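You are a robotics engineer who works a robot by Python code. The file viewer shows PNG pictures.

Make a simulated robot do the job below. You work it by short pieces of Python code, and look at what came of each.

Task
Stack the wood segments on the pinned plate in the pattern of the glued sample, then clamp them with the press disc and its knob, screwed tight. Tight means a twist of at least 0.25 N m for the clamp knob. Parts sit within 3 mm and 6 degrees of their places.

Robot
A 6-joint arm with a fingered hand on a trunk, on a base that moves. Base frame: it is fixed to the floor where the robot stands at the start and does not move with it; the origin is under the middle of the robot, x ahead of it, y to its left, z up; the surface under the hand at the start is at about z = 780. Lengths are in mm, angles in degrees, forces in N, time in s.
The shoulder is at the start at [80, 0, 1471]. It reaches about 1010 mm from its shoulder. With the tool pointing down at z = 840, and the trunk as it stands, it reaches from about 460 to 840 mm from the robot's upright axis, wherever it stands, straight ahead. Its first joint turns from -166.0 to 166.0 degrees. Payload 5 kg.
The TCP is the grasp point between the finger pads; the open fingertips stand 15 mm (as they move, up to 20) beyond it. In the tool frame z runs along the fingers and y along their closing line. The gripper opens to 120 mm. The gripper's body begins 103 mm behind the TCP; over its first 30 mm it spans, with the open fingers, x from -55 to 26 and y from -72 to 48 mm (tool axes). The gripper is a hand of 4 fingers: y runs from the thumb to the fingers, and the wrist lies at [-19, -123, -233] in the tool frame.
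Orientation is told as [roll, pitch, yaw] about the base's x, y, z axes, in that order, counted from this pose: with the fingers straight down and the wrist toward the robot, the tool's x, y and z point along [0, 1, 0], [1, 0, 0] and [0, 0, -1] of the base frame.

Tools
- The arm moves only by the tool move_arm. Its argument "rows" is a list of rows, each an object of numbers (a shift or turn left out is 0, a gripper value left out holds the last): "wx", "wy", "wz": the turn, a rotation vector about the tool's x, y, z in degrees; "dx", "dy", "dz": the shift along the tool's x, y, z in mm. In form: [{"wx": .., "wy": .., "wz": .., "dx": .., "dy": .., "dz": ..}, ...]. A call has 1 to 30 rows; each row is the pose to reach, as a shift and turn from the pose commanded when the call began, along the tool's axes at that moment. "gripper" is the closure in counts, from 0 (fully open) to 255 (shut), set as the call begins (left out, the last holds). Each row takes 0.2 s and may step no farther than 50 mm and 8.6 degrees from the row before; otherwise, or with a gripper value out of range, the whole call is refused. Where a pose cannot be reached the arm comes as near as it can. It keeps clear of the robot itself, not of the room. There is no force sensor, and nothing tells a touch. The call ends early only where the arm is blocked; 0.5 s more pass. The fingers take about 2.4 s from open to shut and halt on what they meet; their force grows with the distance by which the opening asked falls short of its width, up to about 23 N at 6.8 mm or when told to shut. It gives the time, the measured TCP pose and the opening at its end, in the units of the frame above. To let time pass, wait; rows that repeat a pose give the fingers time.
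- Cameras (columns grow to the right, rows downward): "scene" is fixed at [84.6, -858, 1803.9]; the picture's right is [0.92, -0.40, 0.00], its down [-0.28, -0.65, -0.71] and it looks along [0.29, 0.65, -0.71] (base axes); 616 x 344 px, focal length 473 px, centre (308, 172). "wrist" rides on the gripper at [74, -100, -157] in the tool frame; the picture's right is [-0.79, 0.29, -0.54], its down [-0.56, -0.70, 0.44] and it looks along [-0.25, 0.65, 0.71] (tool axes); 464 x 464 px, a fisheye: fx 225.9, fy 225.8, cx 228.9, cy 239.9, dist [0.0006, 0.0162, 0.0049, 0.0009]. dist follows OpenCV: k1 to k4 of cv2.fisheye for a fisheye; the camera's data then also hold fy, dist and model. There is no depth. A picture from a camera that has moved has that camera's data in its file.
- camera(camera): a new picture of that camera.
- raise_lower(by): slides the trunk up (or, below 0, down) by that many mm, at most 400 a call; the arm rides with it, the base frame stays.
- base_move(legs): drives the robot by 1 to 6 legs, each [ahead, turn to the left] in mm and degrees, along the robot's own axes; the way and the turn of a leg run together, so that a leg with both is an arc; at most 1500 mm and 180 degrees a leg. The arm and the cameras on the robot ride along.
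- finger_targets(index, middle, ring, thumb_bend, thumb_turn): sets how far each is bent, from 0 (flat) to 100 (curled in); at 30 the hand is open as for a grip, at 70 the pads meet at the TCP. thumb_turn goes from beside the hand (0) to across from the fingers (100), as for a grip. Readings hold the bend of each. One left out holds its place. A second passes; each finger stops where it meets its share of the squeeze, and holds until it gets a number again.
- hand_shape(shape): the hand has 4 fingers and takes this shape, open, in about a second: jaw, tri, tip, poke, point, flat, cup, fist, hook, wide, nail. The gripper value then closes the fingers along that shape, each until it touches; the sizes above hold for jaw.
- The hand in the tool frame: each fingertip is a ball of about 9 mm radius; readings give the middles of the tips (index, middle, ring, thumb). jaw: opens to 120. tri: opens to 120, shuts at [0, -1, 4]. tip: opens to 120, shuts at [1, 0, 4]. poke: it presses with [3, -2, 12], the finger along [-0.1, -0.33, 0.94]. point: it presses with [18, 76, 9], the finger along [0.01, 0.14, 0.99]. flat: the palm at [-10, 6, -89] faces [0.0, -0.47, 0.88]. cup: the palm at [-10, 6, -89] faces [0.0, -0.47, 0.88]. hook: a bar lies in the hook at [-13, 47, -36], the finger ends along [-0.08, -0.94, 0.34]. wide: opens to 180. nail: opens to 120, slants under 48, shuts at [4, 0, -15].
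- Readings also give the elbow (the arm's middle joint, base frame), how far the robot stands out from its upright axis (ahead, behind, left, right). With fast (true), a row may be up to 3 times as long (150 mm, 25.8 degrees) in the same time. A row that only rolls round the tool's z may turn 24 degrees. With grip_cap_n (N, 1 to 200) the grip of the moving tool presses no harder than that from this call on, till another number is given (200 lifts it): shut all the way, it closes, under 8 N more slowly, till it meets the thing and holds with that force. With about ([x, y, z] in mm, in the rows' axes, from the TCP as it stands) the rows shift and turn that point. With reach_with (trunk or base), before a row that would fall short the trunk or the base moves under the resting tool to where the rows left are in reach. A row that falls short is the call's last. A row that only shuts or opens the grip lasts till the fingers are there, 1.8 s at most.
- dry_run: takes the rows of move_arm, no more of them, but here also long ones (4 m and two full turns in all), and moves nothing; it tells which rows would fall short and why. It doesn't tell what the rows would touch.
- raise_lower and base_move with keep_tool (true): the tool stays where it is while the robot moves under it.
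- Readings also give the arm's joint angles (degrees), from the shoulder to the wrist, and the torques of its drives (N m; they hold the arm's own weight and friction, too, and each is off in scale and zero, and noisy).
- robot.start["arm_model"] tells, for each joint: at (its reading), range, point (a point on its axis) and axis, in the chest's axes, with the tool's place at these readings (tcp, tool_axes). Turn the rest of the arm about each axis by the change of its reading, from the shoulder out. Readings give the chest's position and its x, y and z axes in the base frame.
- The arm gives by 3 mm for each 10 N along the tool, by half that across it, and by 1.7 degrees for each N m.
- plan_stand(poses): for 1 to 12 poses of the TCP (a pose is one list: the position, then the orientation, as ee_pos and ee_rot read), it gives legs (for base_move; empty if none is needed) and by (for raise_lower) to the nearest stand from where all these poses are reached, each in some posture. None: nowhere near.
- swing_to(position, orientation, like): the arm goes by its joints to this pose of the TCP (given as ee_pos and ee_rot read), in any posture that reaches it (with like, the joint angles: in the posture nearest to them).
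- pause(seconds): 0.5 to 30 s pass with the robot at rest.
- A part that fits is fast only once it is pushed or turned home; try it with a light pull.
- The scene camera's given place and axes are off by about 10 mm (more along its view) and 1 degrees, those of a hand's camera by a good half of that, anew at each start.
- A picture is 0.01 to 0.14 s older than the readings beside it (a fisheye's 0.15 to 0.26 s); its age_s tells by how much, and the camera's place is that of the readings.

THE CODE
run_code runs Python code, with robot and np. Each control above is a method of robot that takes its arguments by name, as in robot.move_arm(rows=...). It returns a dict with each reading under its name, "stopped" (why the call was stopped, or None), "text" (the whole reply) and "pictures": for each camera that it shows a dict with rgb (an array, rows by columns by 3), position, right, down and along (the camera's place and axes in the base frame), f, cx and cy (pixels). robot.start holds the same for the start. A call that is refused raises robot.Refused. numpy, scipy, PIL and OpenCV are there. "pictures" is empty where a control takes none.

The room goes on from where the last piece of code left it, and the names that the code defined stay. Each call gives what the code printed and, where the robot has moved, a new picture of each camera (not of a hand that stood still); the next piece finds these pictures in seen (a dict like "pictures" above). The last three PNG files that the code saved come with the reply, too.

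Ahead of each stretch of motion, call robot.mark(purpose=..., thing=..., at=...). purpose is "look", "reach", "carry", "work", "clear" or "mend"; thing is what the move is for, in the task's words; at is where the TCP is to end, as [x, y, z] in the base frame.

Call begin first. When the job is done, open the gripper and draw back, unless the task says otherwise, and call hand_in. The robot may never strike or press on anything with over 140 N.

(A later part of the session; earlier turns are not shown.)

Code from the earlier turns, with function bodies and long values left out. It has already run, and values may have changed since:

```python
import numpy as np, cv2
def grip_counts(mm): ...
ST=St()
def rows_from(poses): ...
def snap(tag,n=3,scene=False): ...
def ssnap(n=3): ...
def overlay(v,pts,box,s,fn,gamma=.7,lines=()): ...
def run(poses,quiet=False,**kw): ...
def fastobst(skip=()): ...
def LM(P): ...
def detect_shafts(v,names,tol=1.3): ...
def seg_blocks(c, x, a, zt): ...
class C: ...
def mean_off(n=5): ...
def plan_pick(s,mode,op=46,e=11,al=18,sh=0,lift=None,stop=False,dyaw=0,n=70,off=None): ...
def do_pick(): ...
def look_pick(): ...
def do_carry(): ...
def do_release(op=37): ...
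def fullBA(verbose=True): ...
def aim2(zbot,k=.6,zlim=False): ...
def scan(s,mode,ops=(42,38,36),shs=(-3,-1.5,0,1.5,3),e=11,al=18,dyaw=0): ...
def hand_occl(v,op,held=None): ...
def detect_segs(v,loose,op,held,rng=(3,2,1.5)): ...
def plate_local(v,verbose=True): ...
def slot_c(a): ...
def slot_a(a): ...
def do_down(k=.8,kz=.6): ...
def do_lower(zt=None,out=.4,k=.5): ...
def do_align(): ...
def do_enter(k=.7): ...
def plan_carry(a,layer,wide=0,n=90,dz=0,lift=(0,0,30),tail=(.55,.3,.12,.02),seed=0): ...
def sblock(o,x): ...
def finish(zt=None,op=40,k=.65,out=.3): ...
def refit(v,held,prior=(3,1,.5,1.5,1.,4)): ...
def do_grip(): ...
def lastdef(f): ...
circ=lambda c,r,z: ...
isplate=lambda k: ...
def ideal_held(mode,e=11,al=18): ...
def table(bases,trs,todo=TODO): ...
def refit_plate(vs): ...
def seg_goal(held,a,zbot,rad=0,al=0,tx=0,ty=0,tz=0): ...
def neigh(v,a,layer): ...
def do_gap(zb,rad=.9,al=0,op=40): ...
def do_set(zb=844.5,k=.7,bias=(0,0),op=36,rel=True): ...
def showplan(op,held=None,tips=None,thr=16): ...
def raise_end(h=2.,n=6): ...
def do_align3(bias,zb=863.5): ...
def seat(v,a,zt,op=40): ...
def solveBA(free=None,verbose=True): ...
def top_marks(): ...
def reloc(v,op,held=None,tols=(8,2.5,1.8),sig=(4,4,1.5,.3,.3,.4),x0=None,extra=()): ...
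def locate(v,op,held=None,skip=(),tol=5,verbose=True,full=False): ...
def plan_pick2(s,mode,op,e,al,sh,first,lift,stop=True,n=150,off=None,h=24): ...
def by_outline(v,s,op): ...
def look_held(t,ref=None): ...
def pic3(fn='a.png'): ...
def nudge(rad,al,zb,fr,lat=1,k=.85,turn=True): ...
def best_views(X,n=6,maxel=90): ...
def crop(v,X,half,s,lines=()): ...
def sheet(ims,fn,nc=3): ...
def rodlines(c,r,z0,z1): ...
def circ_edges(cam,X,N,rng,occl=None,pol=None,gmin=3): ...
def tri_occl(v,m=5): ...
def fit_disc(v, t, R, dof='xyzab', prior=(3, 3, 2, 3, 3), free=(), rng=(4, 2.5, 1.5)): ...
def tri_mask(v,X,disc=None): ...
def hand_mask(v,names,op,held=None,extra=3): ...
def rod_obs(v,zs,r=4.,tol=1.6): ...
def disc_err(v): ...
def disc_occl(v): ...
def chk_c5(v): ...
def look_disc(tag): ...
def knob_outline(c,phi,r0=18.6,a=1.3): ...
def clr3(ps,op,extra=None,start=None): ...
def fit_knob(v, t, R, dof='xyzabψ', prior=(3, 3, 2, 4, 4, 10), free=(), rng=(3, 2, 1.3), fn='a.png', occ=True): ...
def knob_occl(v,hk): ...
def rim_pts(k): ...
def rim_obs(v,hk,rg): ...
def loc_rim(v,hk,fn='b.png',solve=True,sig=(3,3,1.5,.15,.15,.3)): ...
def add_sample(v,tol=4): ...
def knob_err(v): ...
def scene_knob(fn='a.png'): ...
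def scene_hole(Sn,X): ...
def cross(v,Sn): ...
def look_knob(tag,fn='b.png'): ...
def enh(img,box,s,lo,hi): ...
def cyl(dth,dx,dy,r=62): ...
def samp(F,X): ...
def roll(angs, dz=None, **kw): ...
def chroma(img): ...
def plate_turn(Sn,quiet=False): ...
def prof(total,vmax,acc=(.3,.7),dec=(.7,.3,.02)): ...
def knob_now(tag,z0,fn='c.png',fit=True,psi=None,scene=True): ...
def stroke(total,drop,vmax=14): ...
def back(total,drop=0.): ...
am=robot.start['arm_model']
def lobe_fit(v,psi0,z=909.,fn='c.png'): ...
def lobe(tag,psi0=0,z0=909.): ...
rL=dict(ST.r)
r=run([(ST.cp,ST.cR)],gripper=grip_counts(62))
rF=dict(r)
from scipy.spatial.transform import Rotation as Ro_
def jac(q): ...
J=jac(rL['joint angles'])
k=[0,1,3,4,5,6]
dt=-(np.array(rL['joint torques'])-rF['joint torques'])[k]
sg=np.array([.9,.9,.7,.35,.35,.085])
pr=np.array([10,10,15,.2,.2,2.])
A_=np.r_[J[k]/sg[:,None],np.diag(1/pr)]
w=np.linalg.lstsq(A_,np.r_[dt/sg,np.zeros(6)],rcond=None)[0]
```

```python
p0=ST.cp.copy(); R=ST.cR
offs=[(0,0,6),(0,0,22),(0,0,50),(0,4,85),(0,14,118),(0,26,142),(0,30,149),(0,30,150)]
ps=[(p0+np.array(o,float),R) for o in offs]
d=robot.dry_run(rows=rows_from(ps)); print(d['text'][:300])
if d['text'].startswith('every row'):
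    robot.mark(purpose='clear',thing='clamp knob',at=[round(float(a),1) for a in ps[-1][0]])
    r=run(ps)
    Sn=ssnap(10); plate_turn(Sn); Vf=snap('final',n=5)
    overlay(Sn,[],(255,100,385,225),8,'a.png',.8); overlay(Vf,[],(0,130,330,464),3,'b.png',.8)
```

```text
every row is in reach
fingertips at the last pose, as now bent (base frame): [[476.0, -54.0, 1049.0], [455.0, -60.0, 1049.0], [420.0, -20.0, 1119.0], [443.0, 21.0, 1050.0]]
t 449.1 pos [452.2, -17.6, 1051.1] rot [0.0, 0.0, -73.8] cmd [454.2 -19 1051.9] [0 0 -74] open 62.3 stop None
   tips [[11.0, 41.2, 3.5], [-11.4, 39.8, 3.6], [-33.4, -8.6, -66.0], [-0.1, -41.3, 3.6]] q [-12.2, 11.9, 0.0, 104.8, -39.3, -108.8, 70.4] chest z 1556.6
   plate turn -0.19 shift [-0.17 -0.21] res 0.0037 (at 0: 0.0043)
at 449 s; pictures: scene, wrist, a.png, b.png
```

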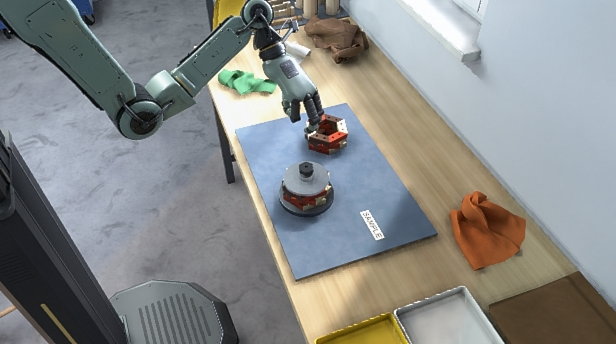

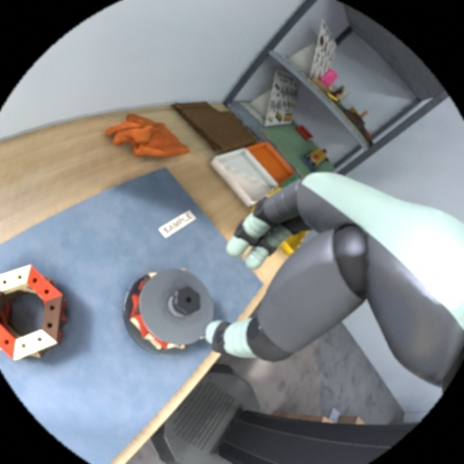

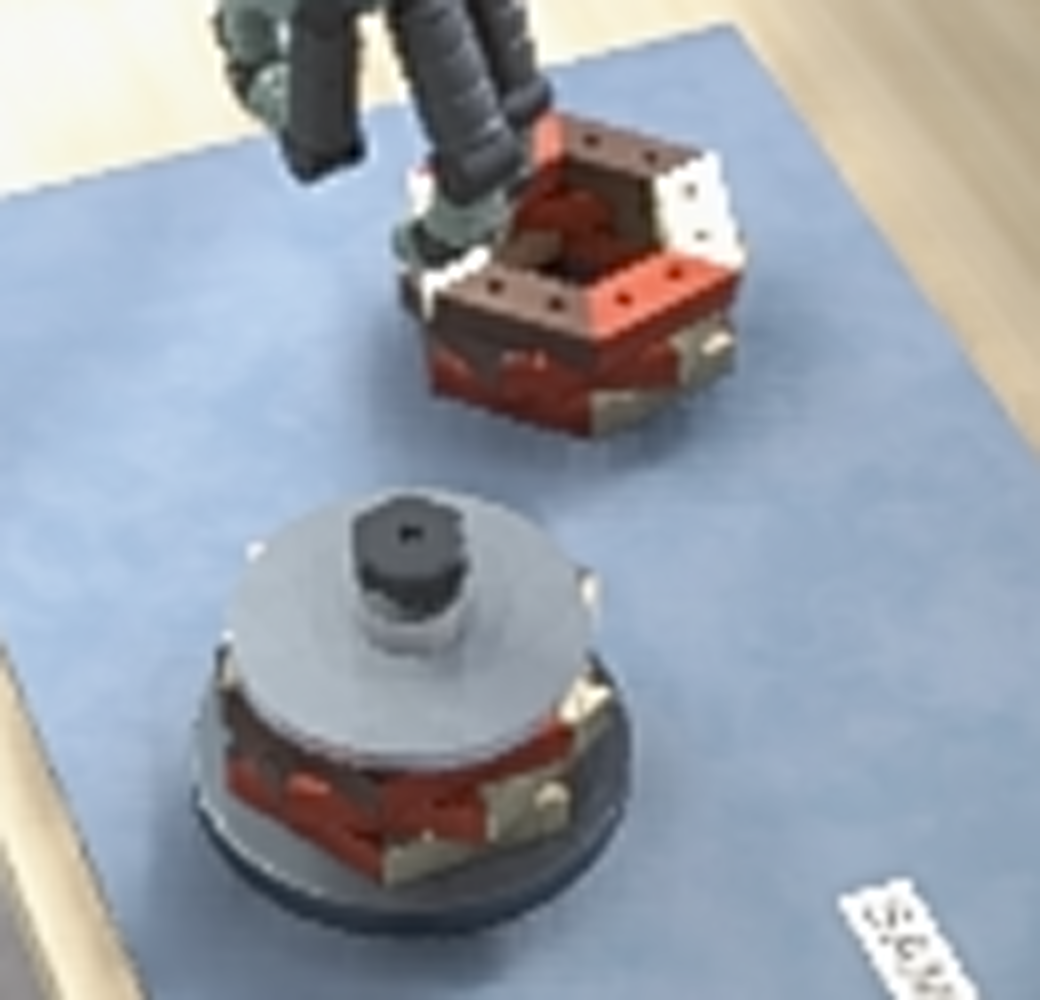

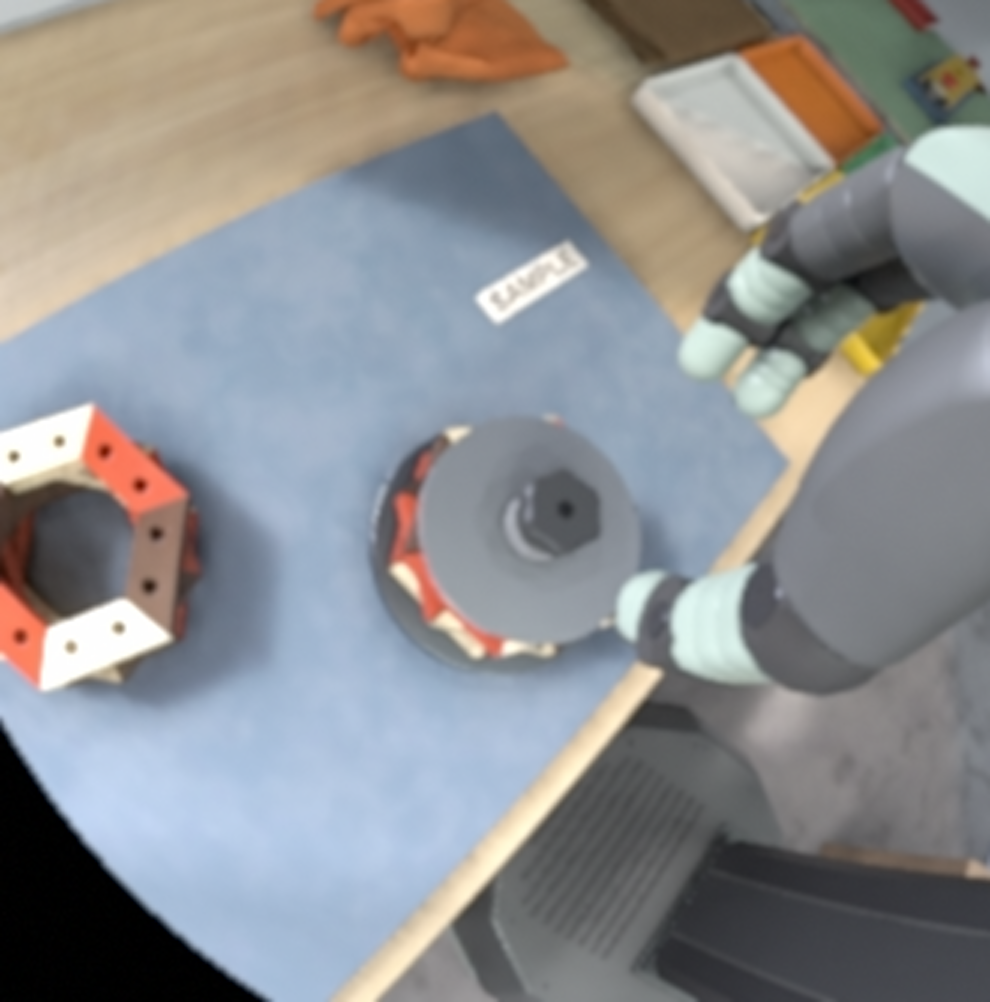

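Request:
hand_in()

```text
Handed in.
```

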